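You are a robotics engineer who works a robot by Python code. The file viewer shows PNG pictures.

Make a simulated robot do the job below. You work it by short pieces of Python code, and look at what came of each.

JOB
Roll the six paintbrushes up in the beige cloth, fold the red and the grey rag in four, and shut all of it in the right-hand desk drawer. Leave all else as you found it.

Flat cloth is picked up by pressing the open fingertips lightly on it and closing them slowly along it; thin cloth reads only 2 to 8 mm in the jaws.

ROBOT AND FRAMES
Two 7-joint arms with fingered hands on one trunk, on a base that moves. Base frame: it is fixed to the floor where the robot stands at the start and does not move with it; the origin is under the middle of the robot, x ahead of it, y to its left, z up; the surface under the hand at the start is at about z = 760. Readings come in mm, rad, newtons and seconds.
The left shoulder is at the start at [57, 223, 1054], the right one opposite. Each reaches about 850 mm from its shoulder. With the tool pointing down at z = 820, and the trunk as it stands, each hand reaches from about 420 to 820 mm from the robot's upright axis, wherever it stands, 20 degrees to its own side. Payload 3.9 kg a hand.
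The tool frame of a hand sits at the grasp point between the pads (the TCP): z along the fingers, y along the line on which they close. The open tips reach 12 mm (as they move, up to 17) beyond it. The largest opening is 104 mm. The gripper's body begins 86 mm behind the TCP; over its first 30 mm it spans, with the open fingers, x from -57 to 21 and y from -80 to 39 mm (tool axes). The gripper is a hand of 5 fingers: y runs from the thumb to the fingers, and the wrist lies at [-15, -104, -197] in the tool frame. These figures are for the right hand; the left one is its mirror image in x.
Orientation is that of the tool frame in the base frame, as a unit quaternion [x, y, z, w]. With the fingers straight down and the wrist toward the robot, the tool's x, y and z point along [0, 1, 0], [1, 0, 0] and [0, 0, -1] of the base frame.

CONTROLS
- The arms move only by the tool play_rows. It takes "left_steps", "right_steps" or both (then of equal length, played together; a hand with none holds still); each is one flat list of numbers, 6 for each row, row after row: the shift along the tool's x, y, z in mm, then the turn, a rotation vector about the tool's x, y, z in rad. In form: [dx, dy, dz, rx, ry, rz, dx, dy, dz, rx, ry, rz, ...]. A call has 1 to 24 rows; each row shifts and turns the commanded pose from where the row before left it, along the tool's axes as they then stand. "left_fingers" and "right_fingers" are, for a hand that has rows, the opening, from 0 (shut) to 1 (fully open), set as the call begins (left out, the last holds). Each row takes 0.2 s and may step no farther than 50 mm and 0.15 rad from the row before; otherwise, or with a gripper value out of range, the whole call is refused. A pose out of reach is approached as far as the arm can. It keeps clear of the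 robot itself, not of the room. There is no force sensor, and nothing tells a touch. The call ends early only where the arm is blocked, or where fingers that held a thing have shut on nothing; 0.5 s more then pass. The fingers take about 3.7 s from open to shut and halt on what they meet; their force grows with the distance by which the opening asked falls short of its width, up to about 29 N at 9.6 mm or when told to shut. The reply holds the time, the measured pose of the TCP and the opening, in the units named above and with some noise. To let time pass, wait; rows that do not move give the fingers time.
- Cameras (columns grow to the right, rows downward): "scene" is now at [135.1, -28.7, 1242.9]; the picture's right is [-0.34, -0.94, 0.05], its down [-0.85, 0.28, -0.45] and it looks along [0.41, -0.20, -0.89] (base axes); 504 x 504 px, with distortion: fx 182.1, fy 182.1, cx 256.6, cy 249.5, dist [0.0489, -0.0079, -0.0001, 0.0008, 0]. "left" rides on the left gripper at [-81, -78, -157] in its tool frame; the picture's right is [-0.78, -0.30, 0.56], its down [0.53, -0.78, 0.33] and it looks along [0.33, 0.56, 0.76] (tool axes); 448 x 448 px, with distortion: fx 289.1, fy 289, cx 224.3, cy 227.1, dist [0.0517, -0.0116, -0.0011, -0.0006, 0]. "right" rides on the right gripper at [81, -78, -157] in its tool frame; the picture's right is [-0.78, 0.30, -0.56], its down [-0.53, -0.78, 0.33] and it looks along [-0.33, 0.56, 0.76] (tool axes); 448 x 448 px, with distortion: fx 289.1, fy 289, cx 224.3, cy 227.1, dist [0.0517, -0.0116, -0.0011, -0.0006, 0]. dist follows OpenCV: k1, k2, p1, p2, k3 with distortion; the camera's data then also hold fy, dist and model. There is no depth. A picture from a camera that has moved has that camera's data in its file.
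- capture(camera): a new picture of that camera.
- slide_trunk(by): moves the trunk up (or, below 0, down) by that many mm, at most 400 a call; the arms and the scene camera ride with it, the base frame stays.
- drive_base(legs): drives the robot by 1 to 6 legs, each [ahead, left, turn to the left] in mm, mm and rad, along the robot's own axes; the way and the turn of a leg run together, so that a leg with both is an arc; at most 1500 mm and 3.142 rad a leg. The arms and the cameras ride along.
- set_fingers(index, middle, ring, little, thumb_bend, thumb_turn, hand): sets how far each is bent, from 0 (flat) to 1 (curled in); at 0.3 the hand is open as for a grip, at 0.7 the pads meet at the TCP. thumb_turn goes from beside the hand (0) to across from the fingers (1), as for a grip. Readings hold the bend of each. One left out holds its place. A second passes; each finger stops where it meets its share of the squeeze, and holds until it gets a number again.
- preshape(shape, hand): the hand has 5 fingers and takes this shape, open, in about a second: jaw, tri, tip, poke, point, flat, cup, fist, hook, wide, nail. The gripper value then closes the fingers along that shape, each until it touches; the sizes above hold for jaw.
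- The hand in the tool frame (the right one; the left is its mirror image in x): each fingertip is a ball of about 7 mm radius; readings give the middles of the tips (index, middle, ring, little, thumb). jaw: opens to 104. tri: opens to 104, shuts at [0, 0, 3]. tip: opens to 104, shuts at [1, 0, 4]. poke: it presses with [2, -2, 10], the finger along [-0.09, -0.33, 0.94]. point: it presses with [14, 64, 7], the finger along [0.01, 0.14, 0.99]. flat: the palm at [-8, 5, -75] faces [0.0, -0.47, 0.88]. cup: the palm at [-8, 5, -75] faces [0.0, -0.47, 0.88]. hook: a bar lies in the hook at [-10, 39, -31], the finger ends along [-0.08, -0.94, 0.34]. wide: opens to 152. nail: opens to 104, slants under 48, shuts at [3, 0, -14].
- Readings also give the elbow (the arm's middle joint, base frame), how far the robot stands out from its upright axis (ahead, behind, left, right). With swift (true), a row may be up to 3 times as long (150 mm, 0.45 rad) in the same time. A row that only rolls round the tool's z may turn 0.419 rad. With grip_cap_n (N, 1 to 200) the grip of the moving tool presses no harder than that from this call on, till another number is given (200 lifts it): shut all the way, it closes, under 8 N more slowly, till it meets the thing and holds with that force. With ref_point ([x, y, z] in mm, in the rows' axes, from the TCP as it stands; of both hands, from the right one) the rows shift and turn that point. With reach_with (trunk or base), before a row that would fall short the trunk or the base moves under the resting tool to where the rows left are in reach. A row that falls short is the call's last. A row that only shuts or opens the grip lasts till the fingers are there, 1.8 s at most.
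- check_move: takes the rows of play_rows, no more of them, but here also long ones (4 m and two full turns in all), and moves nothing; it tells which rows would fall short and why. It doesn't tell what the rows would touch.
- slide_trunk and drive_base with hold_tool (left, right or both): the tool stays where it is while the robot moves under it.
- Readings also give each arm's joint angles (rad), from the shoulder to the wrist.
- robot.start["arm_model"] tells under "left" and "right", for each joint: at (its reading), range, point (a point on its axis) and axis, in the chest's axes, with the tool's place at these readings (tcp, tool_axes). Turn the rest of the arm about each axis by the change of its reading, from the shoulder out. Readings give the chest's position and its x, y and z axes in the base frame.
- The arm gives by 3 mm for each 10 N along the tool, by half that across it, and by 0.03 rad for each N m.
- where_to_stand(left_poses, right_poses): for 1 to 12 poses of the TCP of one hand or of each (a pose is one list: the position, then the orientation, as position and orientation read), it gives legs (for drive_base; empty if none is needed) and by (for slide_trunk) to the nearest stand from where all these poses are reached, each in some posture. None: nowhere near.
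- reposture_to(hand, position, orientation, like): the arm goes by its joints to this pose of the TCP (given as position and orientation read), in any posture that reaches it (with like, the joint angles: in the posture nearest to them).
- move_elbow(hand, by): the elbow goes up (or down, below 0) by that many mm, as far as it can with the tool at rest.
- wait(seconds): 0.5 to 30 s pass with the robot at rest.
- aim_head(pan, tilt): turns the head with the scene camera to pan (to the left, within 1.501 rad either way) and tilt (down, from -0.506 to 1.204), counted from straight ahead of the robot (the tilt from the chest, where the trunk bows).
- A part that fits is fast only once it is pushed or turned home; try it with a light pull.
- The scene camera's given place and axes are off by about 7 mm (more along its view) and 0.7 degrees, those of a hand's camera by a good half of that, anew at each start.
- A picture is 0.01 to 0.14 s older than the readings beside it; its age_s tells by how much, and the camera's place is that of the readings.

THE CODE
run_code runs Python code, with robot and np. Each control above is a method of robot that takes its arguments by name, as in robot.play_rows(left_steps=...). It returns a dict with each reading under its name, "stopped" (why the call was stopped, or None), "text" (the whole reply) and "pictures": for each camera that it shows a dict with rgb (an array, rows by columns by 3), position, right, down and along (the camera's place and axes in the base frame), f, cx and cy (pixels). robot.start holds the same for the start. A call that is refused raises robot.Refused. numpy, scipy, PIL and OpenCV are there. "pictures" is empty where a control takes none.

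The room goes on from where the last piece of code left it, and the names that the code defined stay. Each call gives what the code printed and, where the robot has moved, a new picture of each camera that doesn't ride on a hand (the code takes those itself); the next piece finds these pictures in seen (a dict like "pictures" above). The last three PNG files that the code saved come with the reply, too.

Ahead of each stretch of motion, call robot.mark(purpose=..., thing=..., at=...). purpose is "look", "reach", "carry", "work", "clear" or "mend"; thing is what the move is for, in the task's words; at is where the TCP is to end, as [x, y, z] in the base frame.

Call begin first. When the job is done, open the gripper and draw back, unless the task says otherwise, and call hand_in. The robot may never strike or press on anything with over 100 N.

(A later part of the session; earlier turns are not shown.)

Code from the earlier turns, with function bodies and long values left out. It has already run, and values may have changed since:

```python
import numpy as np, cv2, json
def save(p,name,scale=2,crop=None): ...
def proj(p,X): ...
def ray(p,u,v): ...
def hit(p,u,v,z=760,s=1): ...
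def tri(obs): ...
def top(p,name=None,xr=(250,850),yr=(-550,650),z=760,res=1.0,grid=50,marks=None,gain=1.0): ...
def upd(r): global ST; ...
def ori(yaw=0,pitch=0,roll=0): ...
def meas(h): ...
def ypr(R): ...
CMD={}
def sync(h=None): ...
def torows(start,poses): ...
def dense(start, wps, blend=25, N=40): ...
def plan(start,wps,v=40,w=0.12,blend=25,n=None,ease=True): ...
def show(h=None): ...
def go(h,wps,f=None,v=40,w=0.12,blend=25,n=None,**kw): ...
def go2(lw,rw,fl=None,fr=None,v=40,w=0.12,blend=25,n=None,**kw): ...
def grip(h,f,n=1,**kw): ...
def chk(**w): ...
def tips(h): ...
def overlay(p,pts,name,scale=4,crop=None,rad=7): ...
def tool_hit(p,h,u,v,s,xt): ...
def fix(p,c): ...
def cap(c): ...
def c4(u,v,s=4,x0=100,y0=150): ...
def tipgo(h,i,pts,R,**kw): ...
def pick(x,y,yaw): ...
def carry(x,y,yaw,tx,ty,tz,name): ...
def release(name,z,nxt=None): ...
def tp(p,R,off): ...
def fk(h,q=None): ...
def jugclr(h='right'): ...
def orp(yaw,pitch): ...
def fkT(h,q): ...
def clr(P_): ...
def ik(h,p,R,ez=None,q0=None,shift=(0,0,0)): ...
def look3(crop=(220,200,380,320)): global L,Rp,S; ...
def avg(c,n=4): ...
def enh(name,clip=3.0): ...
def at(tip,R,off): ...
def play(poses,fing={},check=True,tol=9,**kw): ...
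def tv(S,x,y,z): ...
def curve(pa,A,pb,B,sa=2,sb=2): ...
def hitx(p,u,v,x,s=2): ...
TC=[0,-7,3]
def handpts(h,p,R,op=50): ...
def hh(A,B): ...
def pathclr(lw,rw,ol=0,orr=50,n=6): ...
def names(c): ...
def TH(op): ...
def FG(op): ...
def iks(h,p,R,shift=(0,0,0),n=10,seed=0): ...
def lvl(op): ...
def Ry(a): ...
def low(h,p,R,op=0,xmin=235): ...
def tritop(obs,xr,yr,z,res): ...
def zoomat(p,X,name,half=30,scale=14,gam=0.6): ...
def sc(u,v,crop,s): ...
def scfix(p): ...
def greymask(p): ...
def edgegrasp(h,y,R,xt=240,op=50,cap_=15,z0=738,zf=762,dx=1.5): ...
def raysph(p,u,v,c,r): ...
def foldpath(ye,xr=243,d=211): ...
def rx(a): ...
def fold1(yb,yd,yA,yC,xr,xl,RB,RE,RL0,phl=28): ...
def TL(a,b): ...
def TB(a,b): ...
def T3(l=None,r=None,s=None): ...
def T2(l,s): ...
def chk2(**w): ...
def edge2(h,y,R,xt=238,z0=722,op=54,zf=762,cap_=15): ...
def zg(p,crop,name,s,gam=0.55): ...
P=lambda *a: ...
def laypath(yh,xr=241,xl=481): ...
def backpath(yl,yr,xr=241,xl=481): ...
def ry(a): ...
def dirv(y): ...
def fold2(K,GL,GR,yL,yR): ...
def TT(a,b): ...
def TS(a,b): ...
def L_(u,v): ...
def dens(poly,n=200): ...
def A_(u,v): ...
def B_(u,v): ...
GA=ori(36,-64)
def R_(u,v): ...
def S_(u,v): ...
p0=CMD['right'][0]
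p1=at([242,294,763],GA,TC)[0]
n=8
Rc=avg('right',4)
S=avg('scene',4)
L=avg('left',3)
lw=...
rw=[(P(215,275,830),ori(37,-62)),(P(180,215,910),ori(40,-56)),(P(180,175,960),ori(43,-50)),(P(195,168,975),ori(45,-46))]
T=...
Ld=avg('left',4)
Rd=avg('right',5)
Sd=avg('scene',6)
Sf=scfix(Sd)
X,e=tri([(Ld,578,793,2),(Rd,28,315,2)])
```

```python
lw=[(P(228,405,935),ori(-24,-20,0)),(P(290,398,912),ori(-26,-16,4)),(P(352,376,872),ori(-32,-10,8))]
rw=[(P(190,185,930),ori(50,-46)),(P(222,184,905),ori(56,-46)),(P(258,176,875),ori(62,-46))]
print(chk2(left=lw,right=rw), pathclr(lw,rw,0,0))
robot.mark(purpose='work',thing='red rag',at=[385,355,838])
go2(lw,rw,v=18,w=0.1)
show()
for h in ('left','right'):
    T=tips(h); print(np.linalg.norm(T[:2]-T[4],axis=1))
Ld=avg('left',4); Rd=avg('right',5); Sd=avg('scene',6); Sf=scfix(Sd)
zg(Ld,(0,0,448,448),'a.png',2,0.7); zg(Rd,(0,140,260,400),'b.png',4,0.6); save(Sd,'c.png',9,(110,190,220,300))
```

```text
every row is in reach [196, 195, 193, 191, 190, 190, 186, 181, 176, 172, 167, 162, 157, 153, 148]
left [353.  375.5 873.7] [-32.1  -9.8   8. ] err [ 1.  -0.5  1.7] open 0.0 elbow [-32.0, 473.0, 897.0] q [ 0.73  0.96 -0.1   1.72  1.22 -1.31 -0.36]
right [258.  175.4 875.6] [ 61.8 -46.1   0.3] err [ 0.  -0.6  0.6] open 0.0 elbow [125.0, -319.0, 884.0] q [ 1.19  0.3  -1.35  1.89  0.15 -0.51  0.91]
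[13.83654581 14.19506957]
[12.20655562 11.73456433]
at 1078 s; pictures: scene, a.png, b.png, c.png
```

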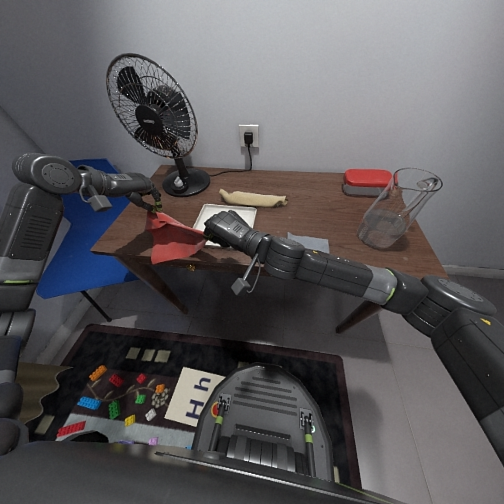

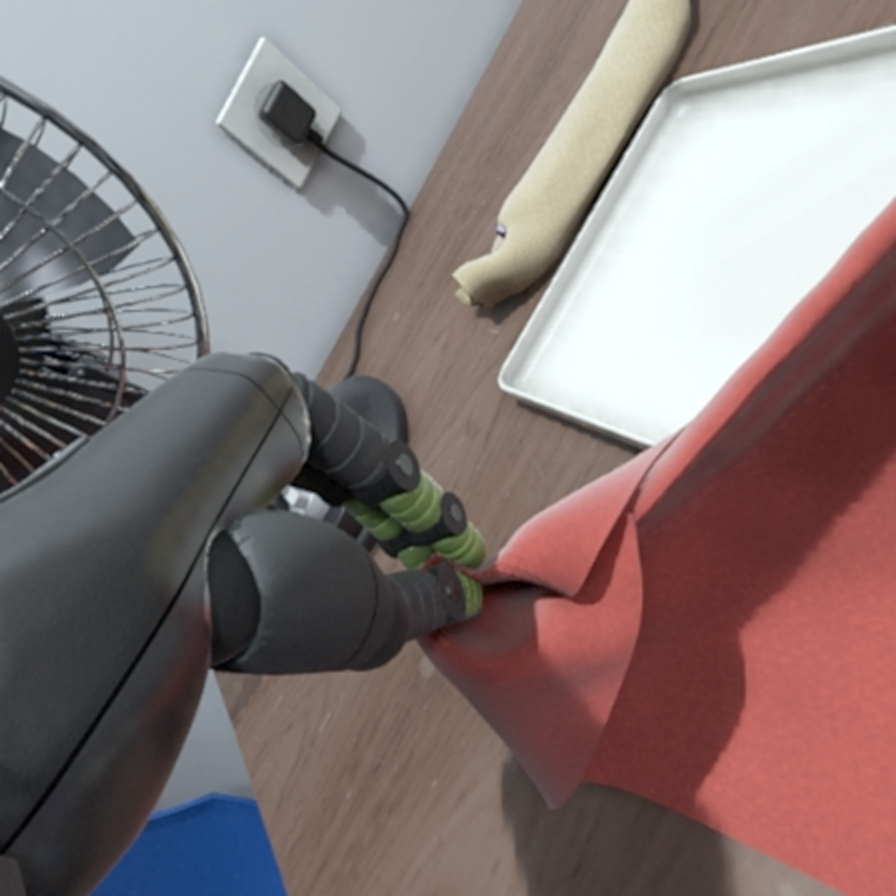

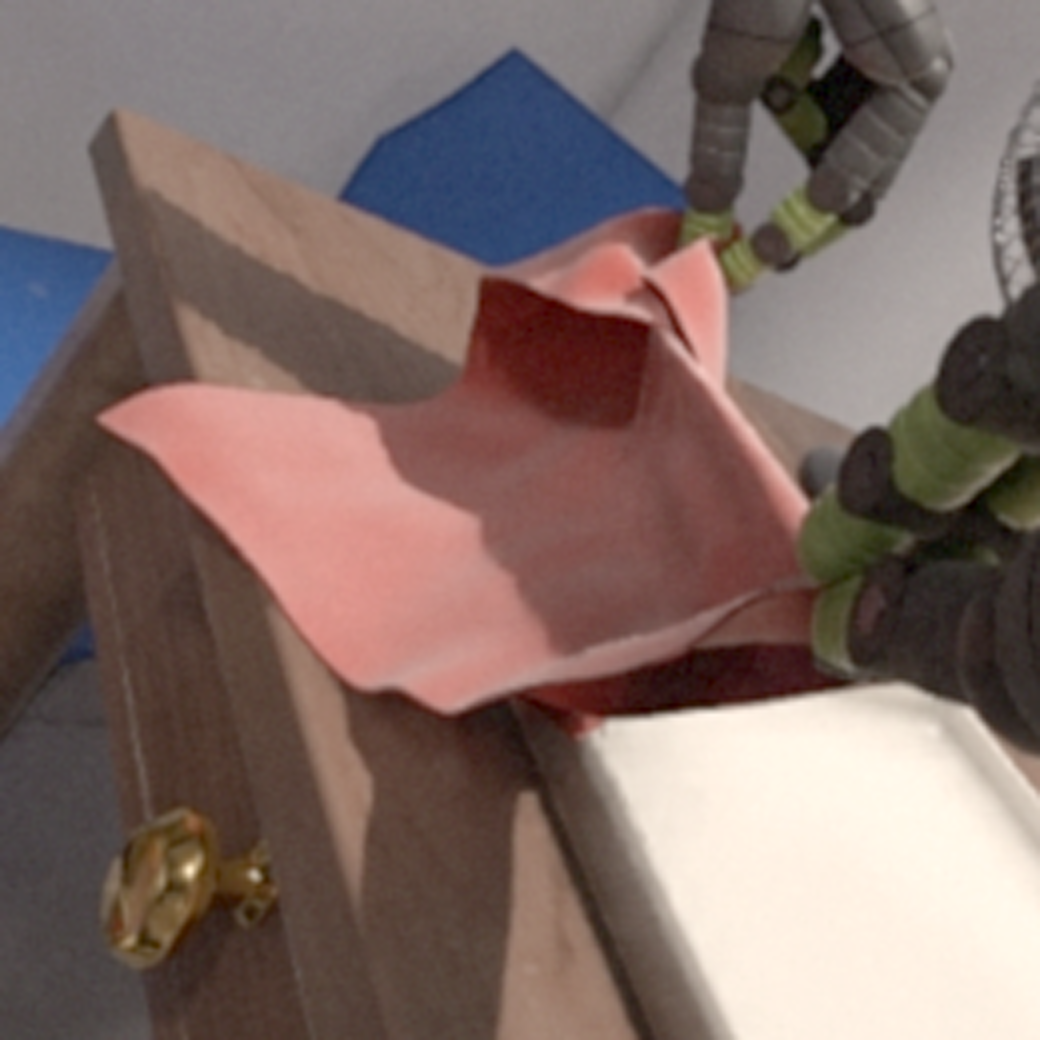

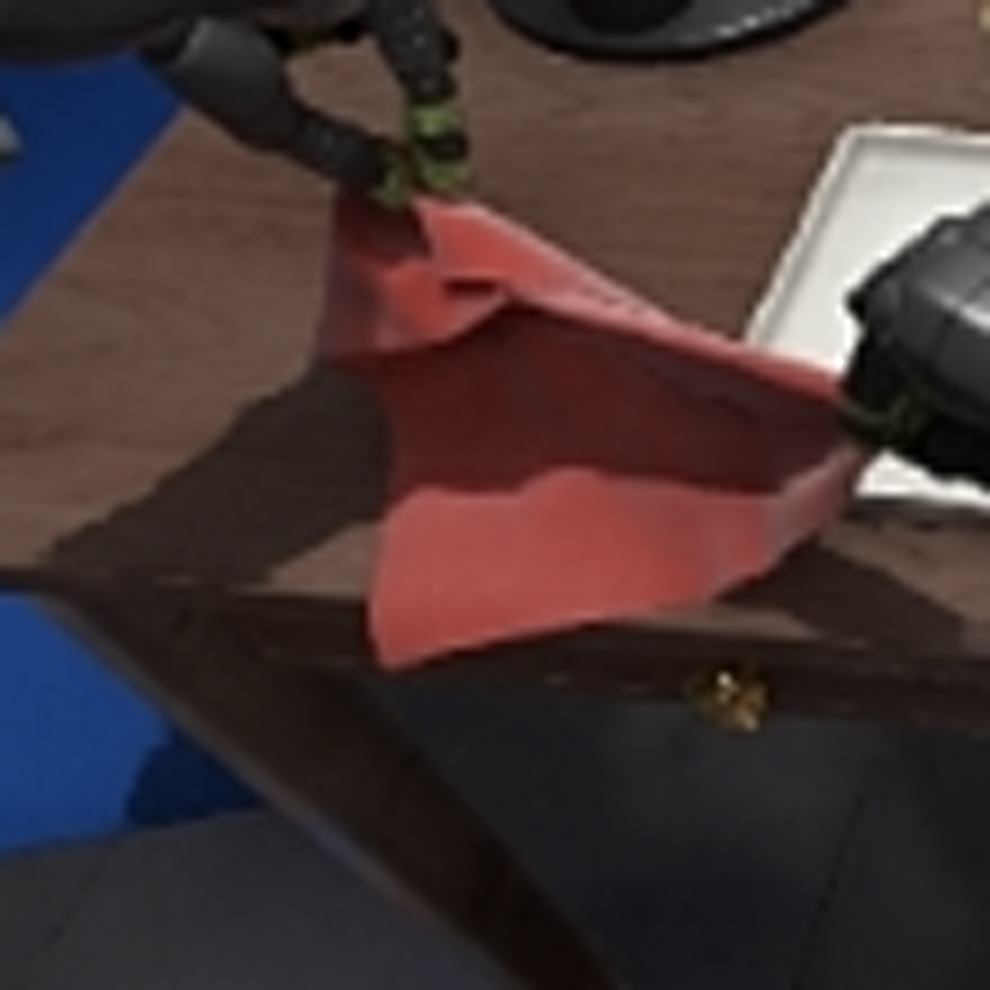

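```python
X,e=tri([(Rd,*sc(97,418,(0,140),4),1),(Sf,*sc(385,668,(110,190),9),1)]); print(X,e)
for u,v in [(97,418),(160,470),(220,525),(280,612),(180,385),(260,390)]: print(hit(Rd,*sc(u,v,(0,140),4),760).round())
GB=ori(-22,-63)
lw1=[(P(385,362,845),ori(-33,-10,8)),(P(403,352,815),ori(-34,-10,8))]
lw2=[(P(385,375,875),ori(-32,-18,4)),(P(280,420,870),ori(-28,-38)),at([195,425,770],ori(-24,-56),TH(54)),at([196,418,722],GB,TH(54))]
print(chk2(left=lw1+lw2+[at([240,400,728],GB,TH(54)),at([240,400,752],GB,TH(54)),at([241,400,763],GB,TC),(P(240,400,900),ori(-35,-45)),(P(350,330,1040),ori(-55,-25))]))
for w in lw2[2:]:
    q,e,P_=ik('left',*w); print(q.round(2),e)
```

```text
[214.06289153 376.02362992 755.19691438] [0.5470069697888518, 0.547006969788858]
[212. 368. 760.]
[224. 351. 760.]
[236. 333. 760.]
[245. 303. 760.]
[235. 397. 760.]
[259. 408. 760.]
every row is in reach
[ 0.08  0.22  0.97  1.84  1.74 -1.31 -1.19] 0.0021311480388706582
[ 0.09  0.11  1.    1.69  1.84 -1.34 -1.45] 0.0023195020390270786
at 1078 s; pictures: scene
```

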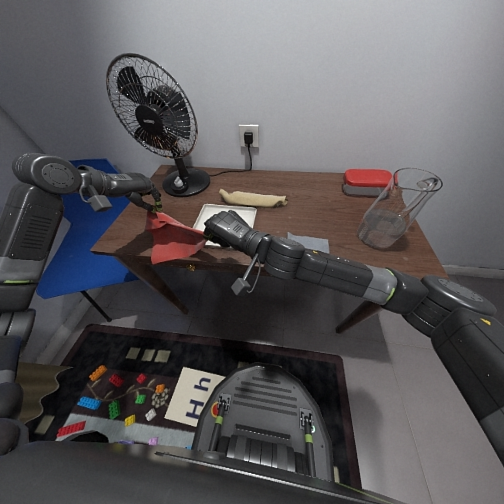

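```python
robot.mark(purpose='clear',thing='red rag',at=[403,352,815])
go('left',lw1,v=18,w=0.1)
grip('left',0.3,n=3)
Rd=cap('right'); zg(Rd,(0,140,260,400),'b.png',3,0.6)
robot.mark(purpose='reach',thing='red rag',at=at([232,378,762],GB,TC)[0].tolist())
go('left',[(P(392,368,870),ori(-32,-16,4))],f=0.53,v=20,w=0.1)
L=cap('left'); save(L,'a.png',2)
Rd=cap('right'); zg(Rd,(0,140,260,400),'c.png',3,0.6)
```

```text
at 1083 s; pictures: scene, b.png, a.png, c.png
```

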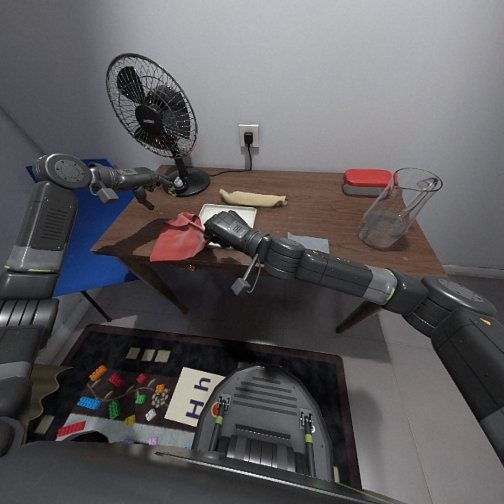

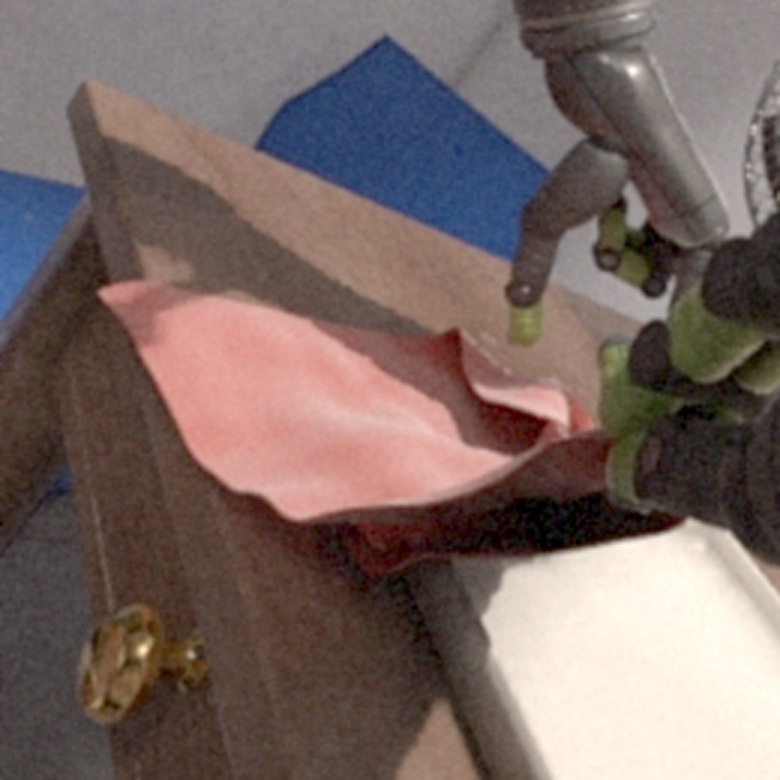

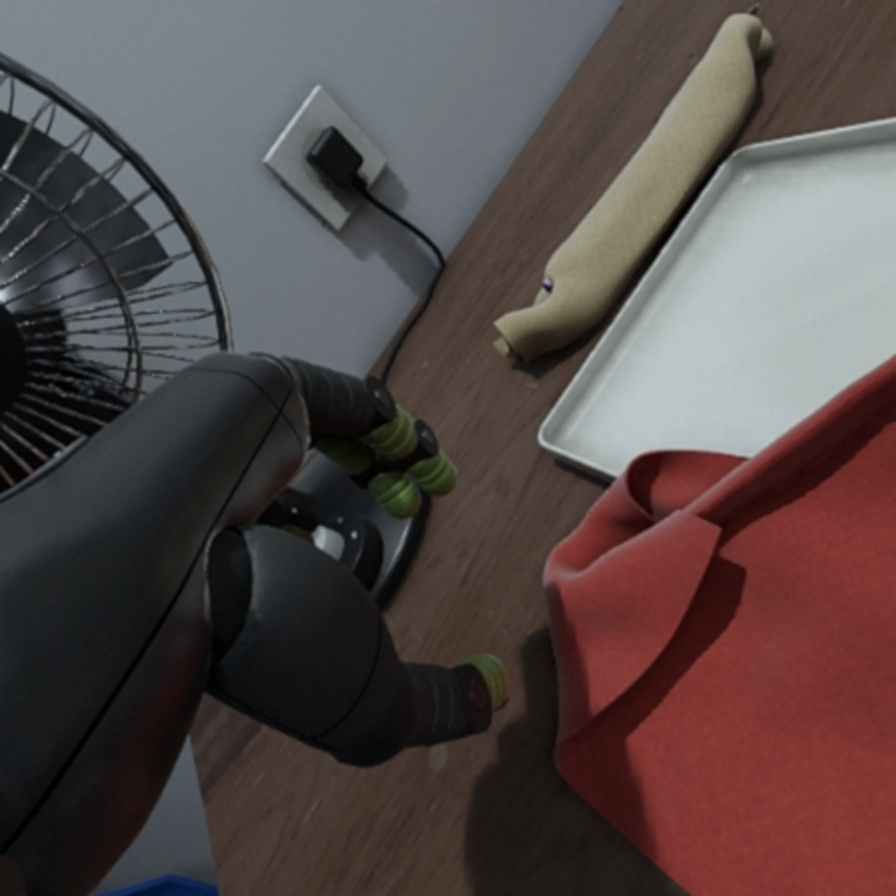

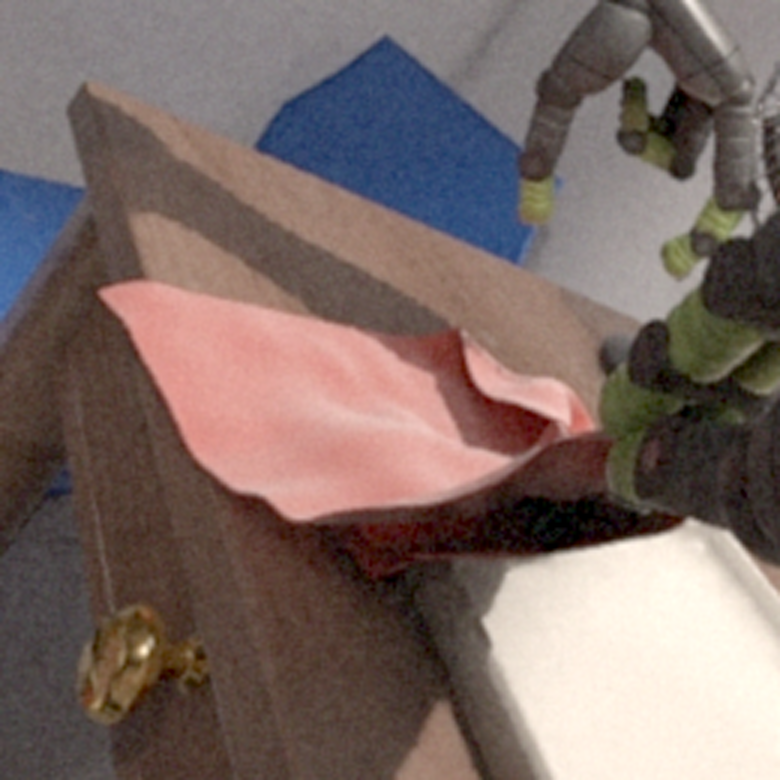

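```python
Sd=avg('scene',6); Sf=scfix(Sd)
print(hit(Rd,*sc(97,292,(0,140),3),757).round())
lw2=[(P(280,405,865),ori(-28,-38)),at([188,408,775],ori(-24,-56),TH(54)),at([190,402,722],GB,TH(54))]
print(chk2(left=lw2+[at([238,390,728],GB,TH(54)),at([238,390,752],GB,TH(54)),at([239,390,763],GB,TC),(P(240,400,900),ori(-35,-45)),(P(350,330,1040),ori(-55,-25))]),pathclr(lw2,[CMD['right']]*3,54,0))
go('left',lw2,v=30,w=0.12)
show('left')
Ld=avg('left',4); Rd=avg('right',5)
zg(Ld,(150,170,400,400),'a.png',4,0.6); zg(Rd,(0,180,130,310),'b.png',8,0.6)
```

```text
[223. 391. 757.]
every row is in reach [161, 177, 192, 191, 193, 190, 189, 189, 192, 196, 198, 201, 204, 207, 211]
left [201.9 397.2 755. ] [-22.7 -63.    0.7] err [ 0.1 -0.   1.3] open 53.4 elbow [-206.0, 273.0, 731.0] q [-0.05  0.16  0.86  1.72  1.98 -1.18 -1.52]
at 1086 s; pictures: scene, a.png, b.png
```

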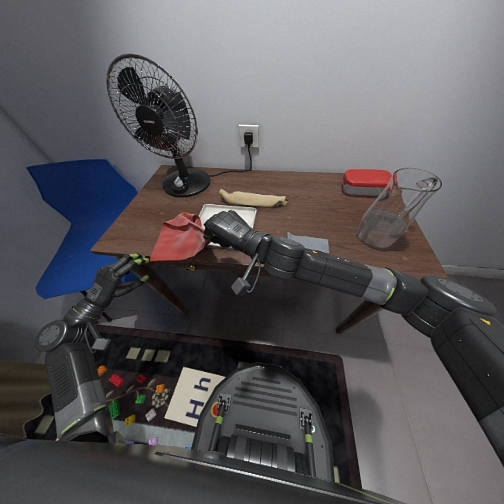

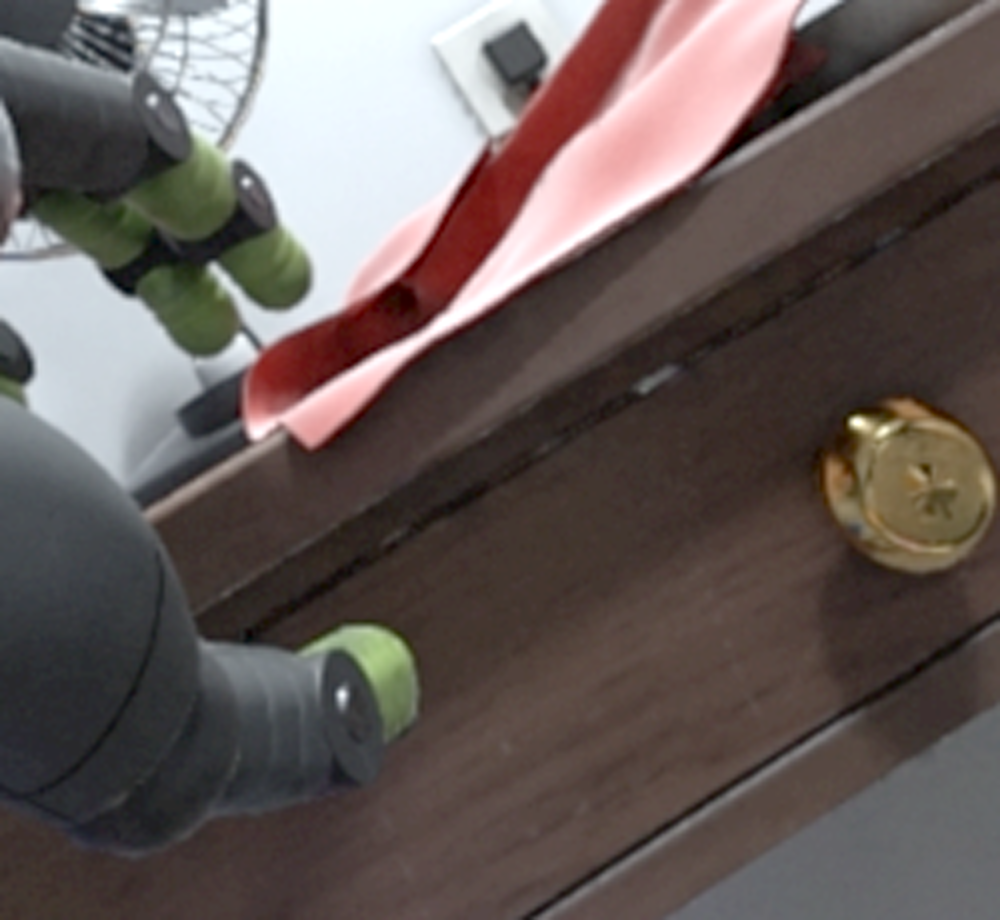

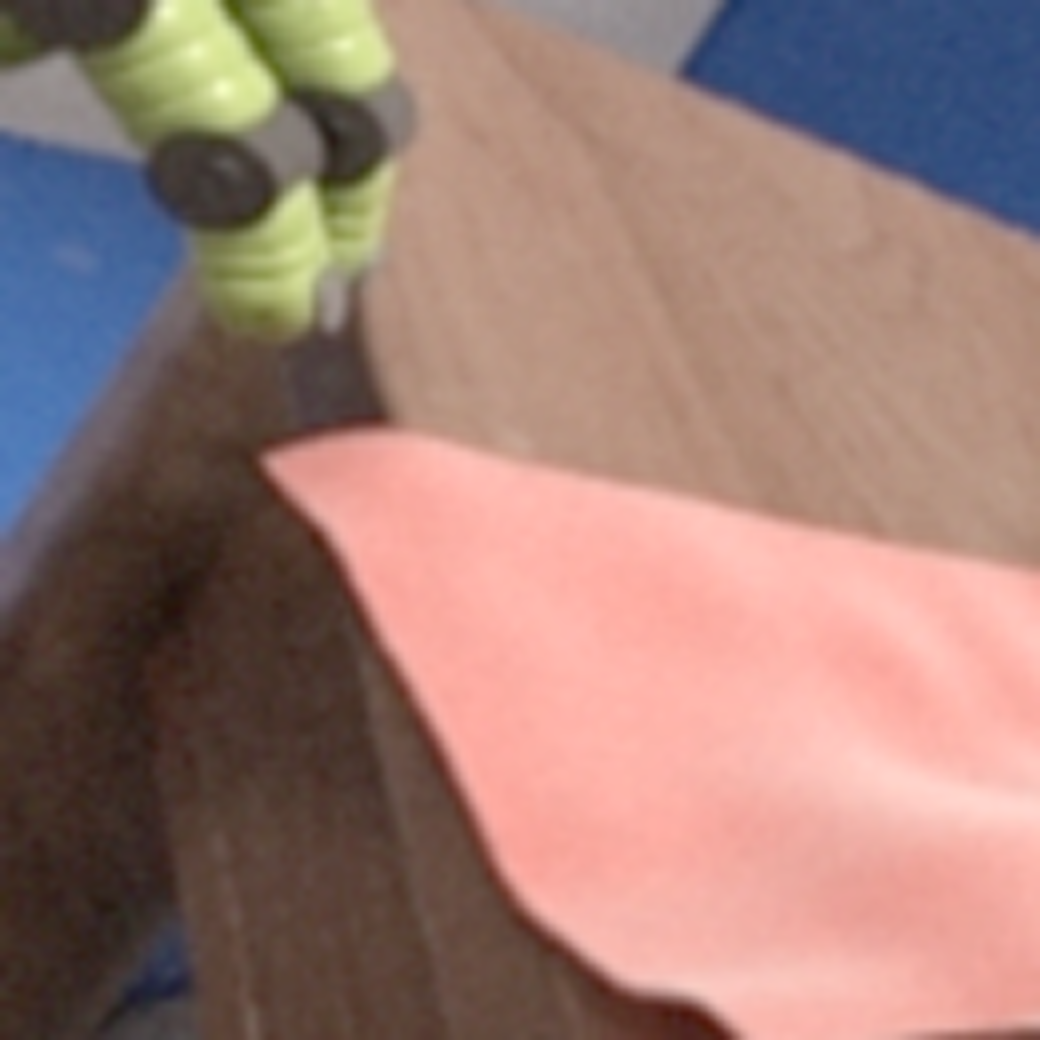

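```python
X,e=tri([(Ld,*sc(308,450,(150,170),4),1),(Rd,*sc(260,458,(0,180),8),1)]); print(X,e)
for u,v in [(330,540),(400,680),(520,910),(390,428),(520,463),(800,522)]: print(hit(Rd,*sc(u,v,(0,180),8),761).round())
T=tips('left'); print(T)
overlay(Rd,T[[0,1]],'b.png',6,(0,180,130,310))
```

```text
[223.62069645 394.24403998 755.29405889] [0.3123029199357754, 0.31230291993566617]
[227. 368. 761.]
[232. 340. 761.]
[239. 298. 761.]
[239. 403. 761.]
[257. 404. 761.]
[305. 413. 761.]
[[216.8 381.1 782.9]
 [223.3 398.3 784.2]
 [163.1 440.1 773.7]
 [160.9 452.5 776.7]
 [188.9 402.8 720.7]]
at 1086 s; pictures: b.png
```

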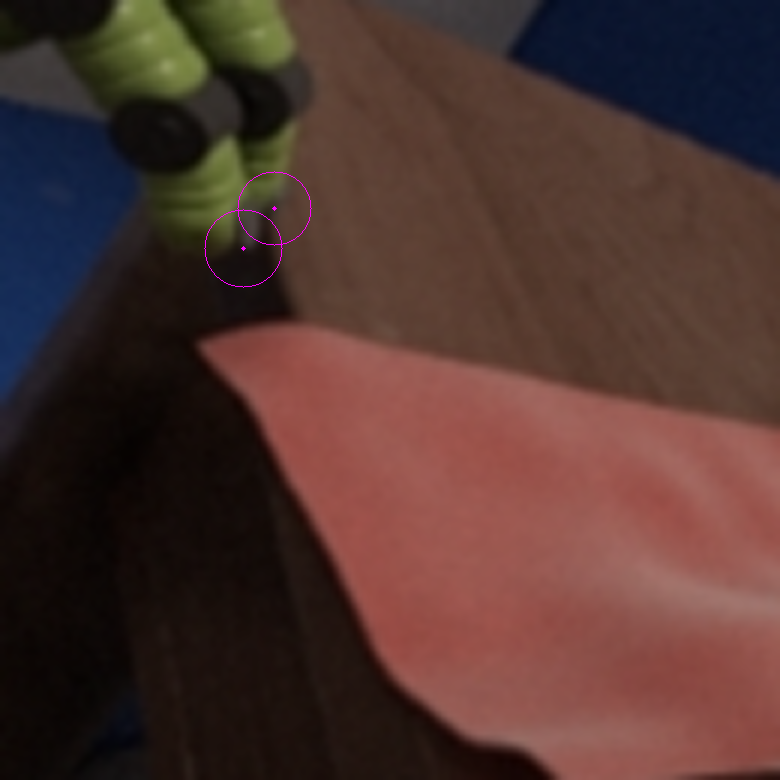

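```python
pts=[P(252,y,z) for y in (260,300,340,380,420,460,520,600) for z in (760,738)]
overlay(dict(Rd,rgb=np.clip(Rd['rgb']*2.0,0,255).astype(np.uint8)),pts,'a.png',5,(0,140,160,370),rad=1)
overlay(dict(Ld,rgb=np.clip(Ld['rgb']*1.5,0,255).astype(np.uint8)),pts+list(T[[0,1,4]]),'b.png',4,(150,170,400,400),rad=1)
```

```text
at 1086 s; pictures: a.png, b.png
```

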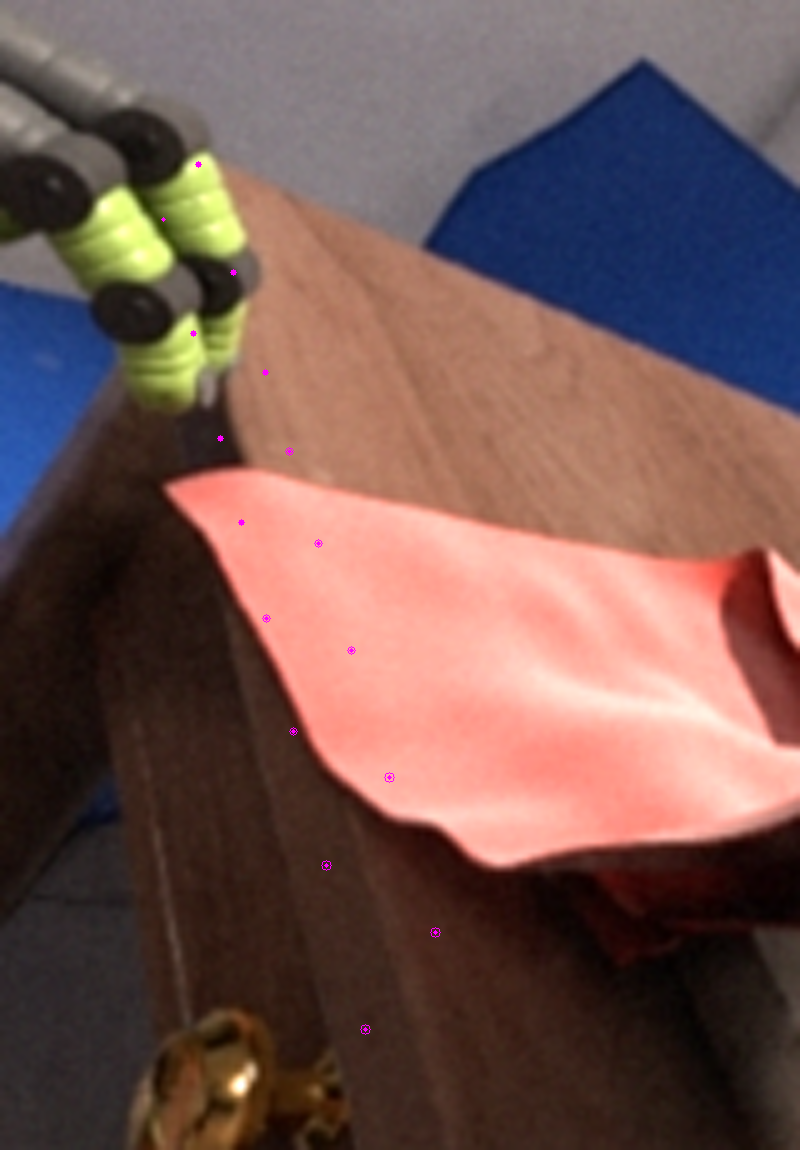

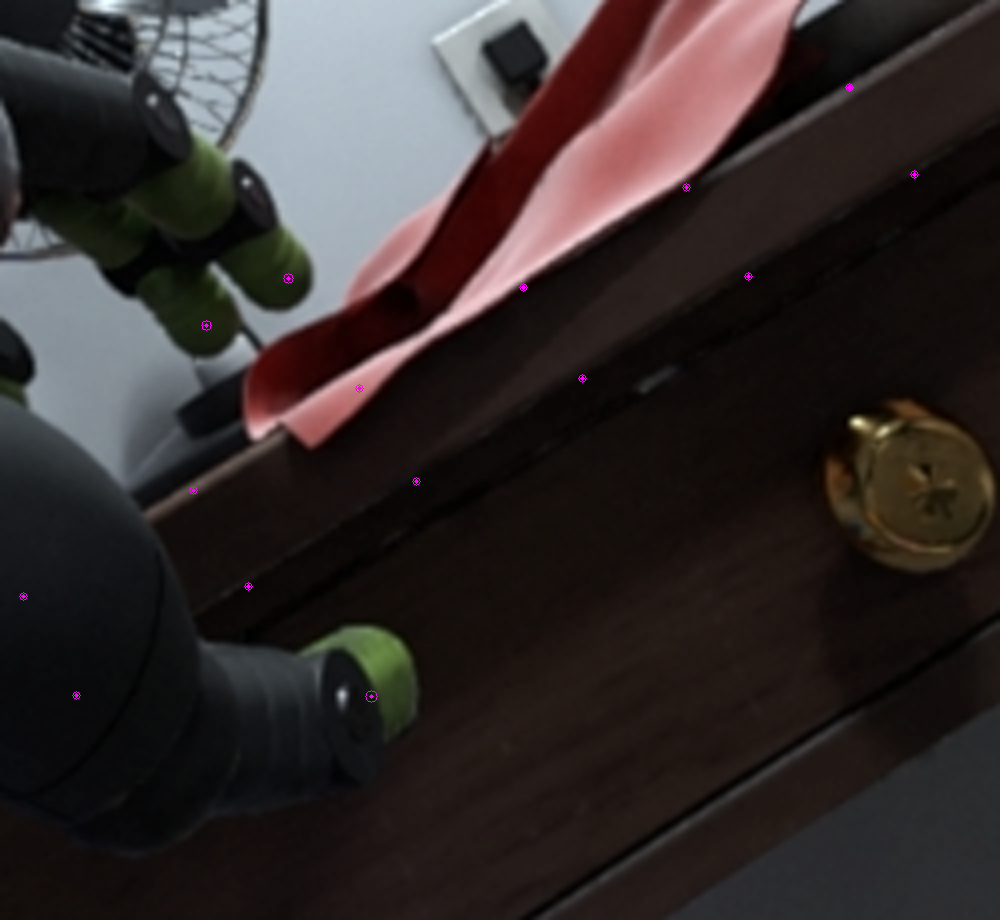

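```python
robot.mark(purpose='reach',thing='red rag',at=at([241,384,763],GB,TC)[0].tolist())
go('left',[at([239,384,728],GB,TH(54)),at([240,384,752],GB,TH(54))],v=[14,8],blend=6)
La_=avg('left',2); zg(La_,(150,170,400,400),'a.png',3,0.6)
p0=CMD['left'][0]; p1=at([242,384,763],GB,TC)[0]; n=8
play({'left':[(p0+(p1-p0)*min(1,(i+1)/n),GB) for i in range(n+3)]},{'left':0},grip_cap_n=15)
T=tips('left'); show('left'); print(T, np.linalg.norm(T[:2]-T[4],axis=1))
Ld=avg('left',4); Rd=avg('right',5)
zg(Ld,(150,170,400,400),'b.png',4,0.6); zg(Rd,(0,180,130,310),'c.png',8,0.6)
```

```text
left [240.7 384.1 772.7] [-22.2 -62.8   0.1] err [-1.8  0.3  2.1] open 0.0 elbow [-193.0, 289.0, 733.0] q [-0.01  0.22  0.74  1.74  1.96 -1.04 -1.47]
[[240.8 374.7 770.9]
 [247.9 390.7 771.6]
 [202.1 427.1 791.4]
 [199.9 439.5 794.4]
 [240.2 384.  759. ]] [15.11489332 16.21542476]
at 1091 s; pictures: scene, a.png, b.png, c.png
```

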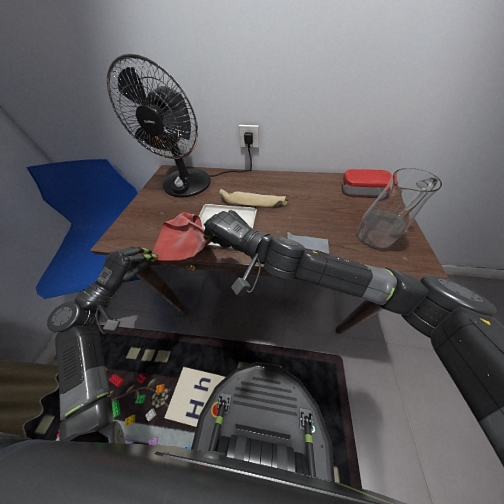

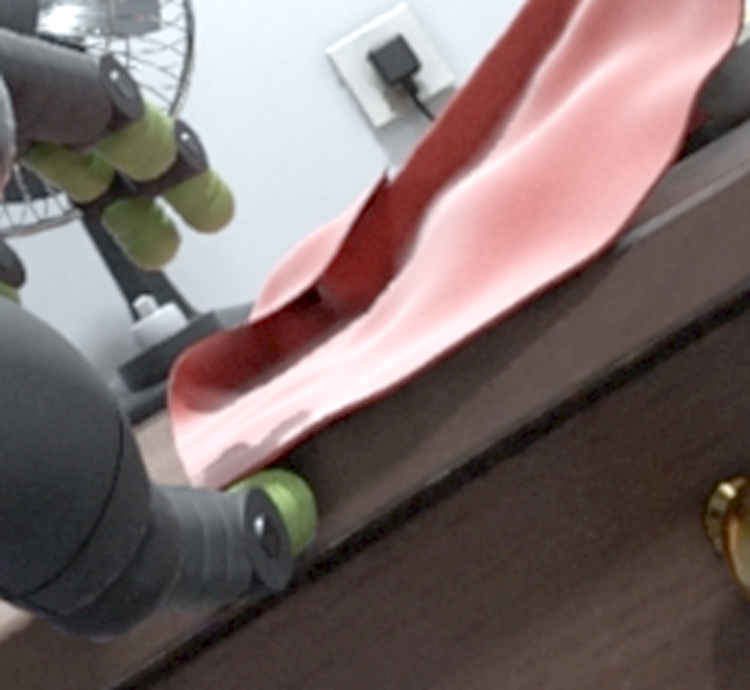

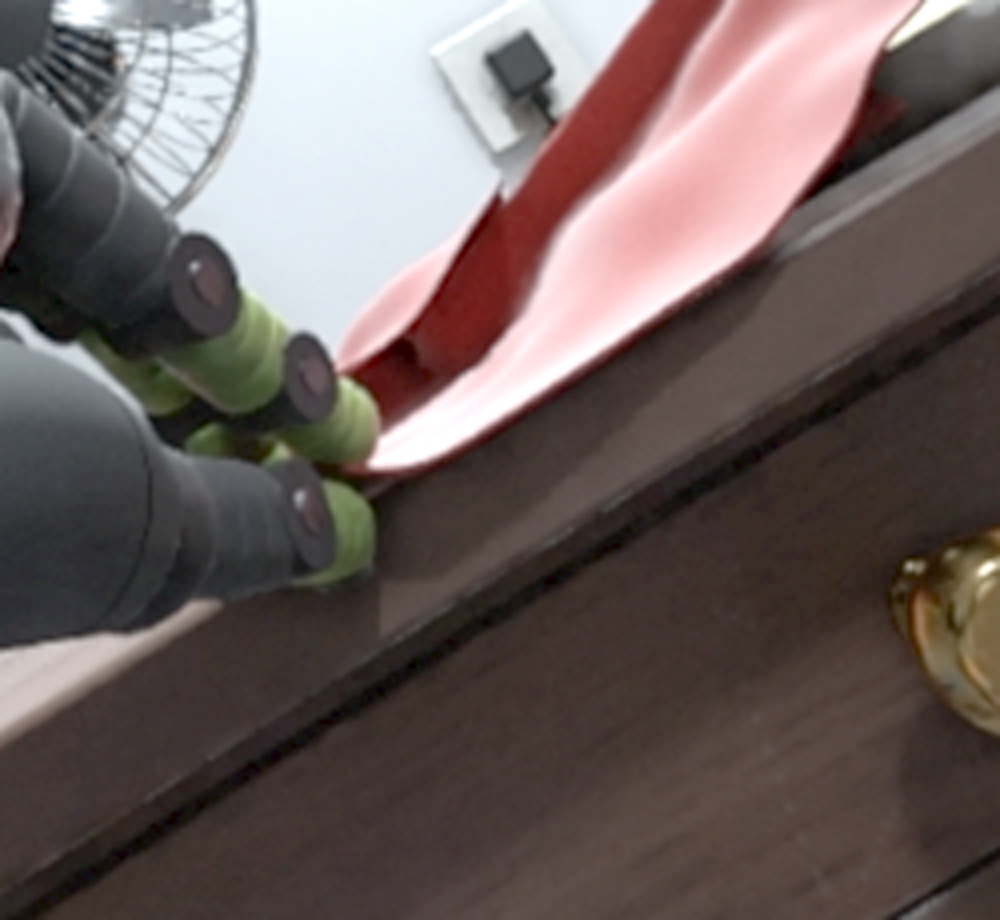

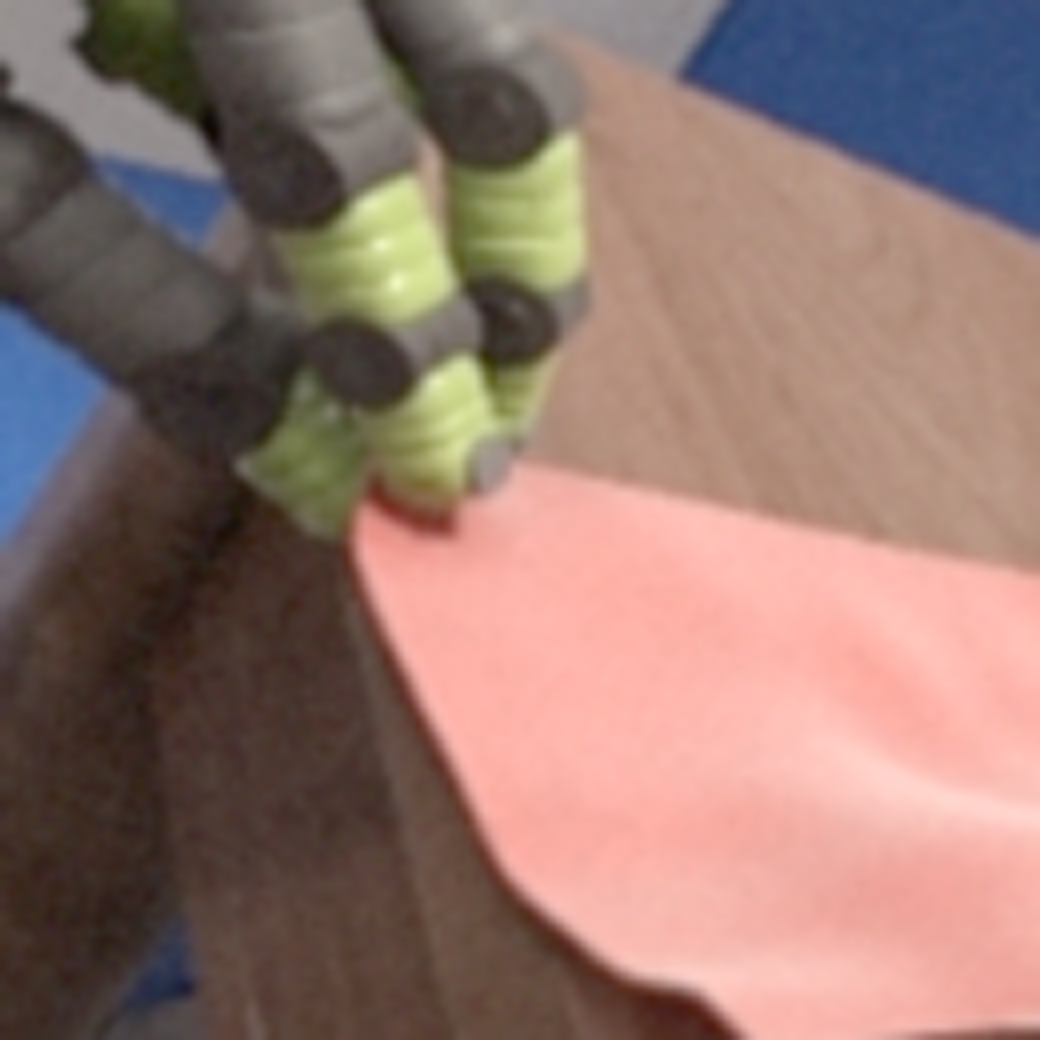

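```python
lw=[(P(245,398,880),ori(-26,-55)),(P(290,395,1030),ori(-35,-38)),(P(370,320,1062),ori(-50,-25)),(P(448,168,1062),ori(-64,-19)),(P(478,5,1058),ori(-72,-17))]
rw=[(P(255,172,930),ori(52,-46)),(P(255,162,1035),ori(34,-42,6)),(P(231,129,1062),ori(8,-32,22)),(P(232,73,1062),ori(-24,-18,42)),(P(241,5,1058),ori(-50,-6,57))]
print([round(np.linalg.norm(a[0]-b[0])) for a,b in zip(lw,rw)])
yh=5
KL=[(-33,1030),(-23,1012),(19,1002),(56,984),(101,938),(149,884)]
lw3=[(P(478,yh+dy,z),ori(-72,pt)) for (dy,z),pt in zip(KL,[-15,-14,-16,-17,-19,-20])]
rw3=[(P(241,yh+dy,z),ori(*o)) for (dy,z),o in zip(KL,[(-50,-6,57),(-50,-6,57),(-49,-8,57),(-47,-10,58),(-44,-14,58),(-41,-18,58)])]
lb,rb=backpath(yh+20,yh+15,241,478)
print(chk2(left=lw,right=rw),pathclr(lw,rw,0,0))
print(chk2(left=lw+lw3+lb,right=rw+rw3+rb),min(pathclr(lw+lw3+lb,rw+rw3+rb,0,0)))
q=None
for w in rw+rw3+rb:
    q,e,P_=ik('right',*w,q0=q); print(q.round(2),round(e,1),P_[3].round(),clr(P_))
```

```text
[232, 236, 236, 236, 237]
every row is in reach [192, 193, 195, 196, 198, 198, 198, 199, 201, 203, 198, 196, 196, 198, 202, 198, 197, 197, 191, 188, 180, 172, 166, 161, 158]
right hand would fall short: row 7, 8, 9, 10 (row 7: joint 6, 7 at its end (1 is at the shoulder); short by 11.0 mm and 0.017 rad; another posture of the arm reaches the last pose; with reach_with the robot looks for a place from  150
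[ 1.23  0.23 -1.26  2.03  0.11 -0.88  0.97] 0.0 [ 140. -293.  893.] 173
[ 1.45  0.05 -1.1   2.06  0.26 -1.38  1.06] 0.0 [ 172. -237.  959.] 154
[ 1.47 -0.08 -0.97  2.11  0.26 -1.84  1.29] 0.0 [ 172. -195.  970.] 170
[ 1.81  0.12 -1.2   2.2   0.6  -2.    2.21] 0.0 [ 182. -257. 1076.] 163
[ 2.12  0.26 -1.48  2.29  0.87 -2.    2.99] 5.0 [ 154. -301. 1167.] 233
[ 2.05  0.36 -1.52  2.4   0.78 -2.    2.99] 5.6 [ 155. -335. 1141.] 215
[ 2.    0.34 -1.55  2.39  0.72 -2.    2.99] 10.7 [ 162. -327. 1125.] 200
[ 1.99  0.2  -1.59  2.28  0.68 -2.    2.99] 15.6 [ 171. -283. 1124.] 194
[ 1.94  0.09 -1.65  2.21  0.57 -2.    2.99] 15.2 [ 178. -246. 1109.] 186
[ 1.84 -0.06 -1.77  2.08  0.41 -2.    2.99] 10.4 [ 180. -197. 1074.] 184
[ 1.72 -0.22 -1.9   1.9   0.26 -1.99  2.99] 0.0 [ 171. -146. 1032.] 203
[ 1.54 -0.09 -1.82  1.98  0.13 -1.99  2.99] 0.0 [ 172. -189.  976.] 173
[ 1.3   0.12 -1.77  2.09 -0.16 -1.92  2.99] 0.0 [ 149. -257.  901.] 171
[ 1.13  0.27 -1.73  2.13 -0.34 -1.79  2.99] 0.0 [ 116. -306.  859.] 196
[ 0.94  0.39 -1.63  2.15 -0.5  -1.63  2.99] 0.0 [  71. -345.  823.] 242
at 1091 s; pictures: scene
```

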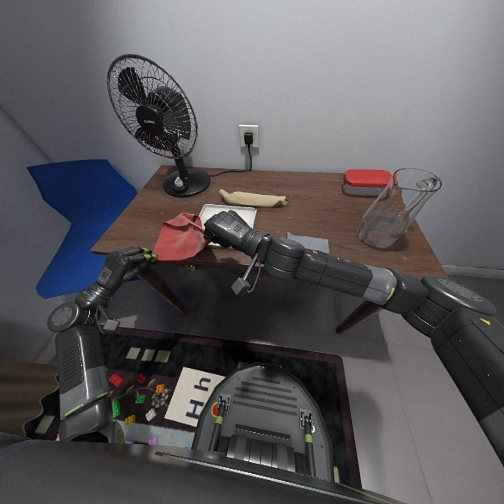

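```python
def rpath(dy_,dr,yh=5,xr=241):
    rw=[(P(255,172,930),ori(52,-46)),(P(255,162,1035),ori(36,-42,6)),(P(231,129,1062),ori(14,-32,20)),(P(232,73,1062),ori(-16+dy_*.6,-18,38+dr*.7)),(P(xr,5,1058),ori(-46+dy_,-6,50+dr))]
    O=[(-47,-6,50),(-46,-6,50),(-44,-8,51),(-41,-10,52),(-38,-14,53),(-35,-18,54)]
    rw3=[(P(xr,yh+dy,z),ori(o[0]+dy_,o[1],o[2]+dr)) for (dy,z),o in zip(KL,O)]
    K=[(105,860,(-40,-8,60)),(58,826,(-43,0,66)),(26,797,(-45,4,69)),(0,779,(-46,8,73))]
    rb=[(P(xr,yh+15+dy,z+2),ori(o[0]+dy_,o[1],o[2])) for dy,z,o in K]
    return rw,rw3,rb
for dy_,dr in [(0,0),(5,0),(10,0),(10,6),(15,0),(15,8),(20,8)]:
    a,b,c=rpath(dy_,dr)
    print(dy_,dr,chk2(left=lw+lw3+lb,right=a+b+c)[:150])
```

```text
0 0 every row is in reach
5 0 every row is in reach
10 0 every row is in reach
10 6 every row is in reach
15 0 every row is in reach
15 8 every row is in reach
20 8 every row is in reach
at 1091 s; pictures: scene
```

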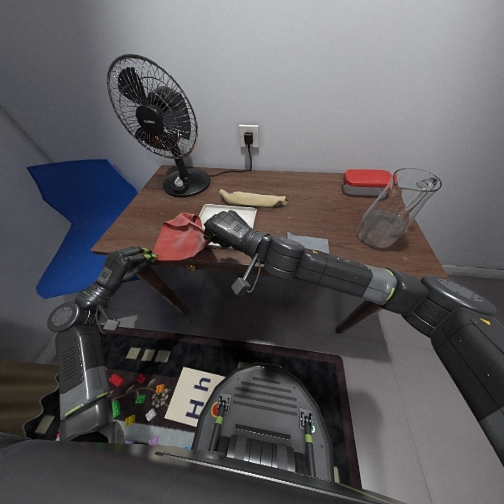

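```python
rw,rw3,rb=rpath(4,0)
robot.mark(purpose='work',thing='red rag',at=[241,5,1058])
go2(lw[:3],rw[:3],v=22,w=0.1)
show()
for h in ('left','right'):
    T=tips(h); print(np.linalg.norm(T[:2]-T[4],axis=1))
look3((70,120,270,290))
```

```text
left [ 370.8  320.4 1063.4] [-50.1 -25.   -0.1] err [0.8 0.4 1.4] open 0.0 elbow [35.0, 473.0, 999.0] q [ 1.39  0.98 -0.46  1.38  1.79 -1.41 -0.55]
right [ 230.2  128.7 1061.6] [ 14.  -32.1  19.9] err [-0.8 -0.3 -0.4] open 0.0 elbow [175.0, -232.0, 995.0] q [ 1.55  0.03 -1.04  2.12  0.4  -1.71  1.35]
[12.82419588 13.1859774 ]
[12.20696522 11.32342704]
at 1096 s; pictures: scene, a.png, b.png, c.png
```

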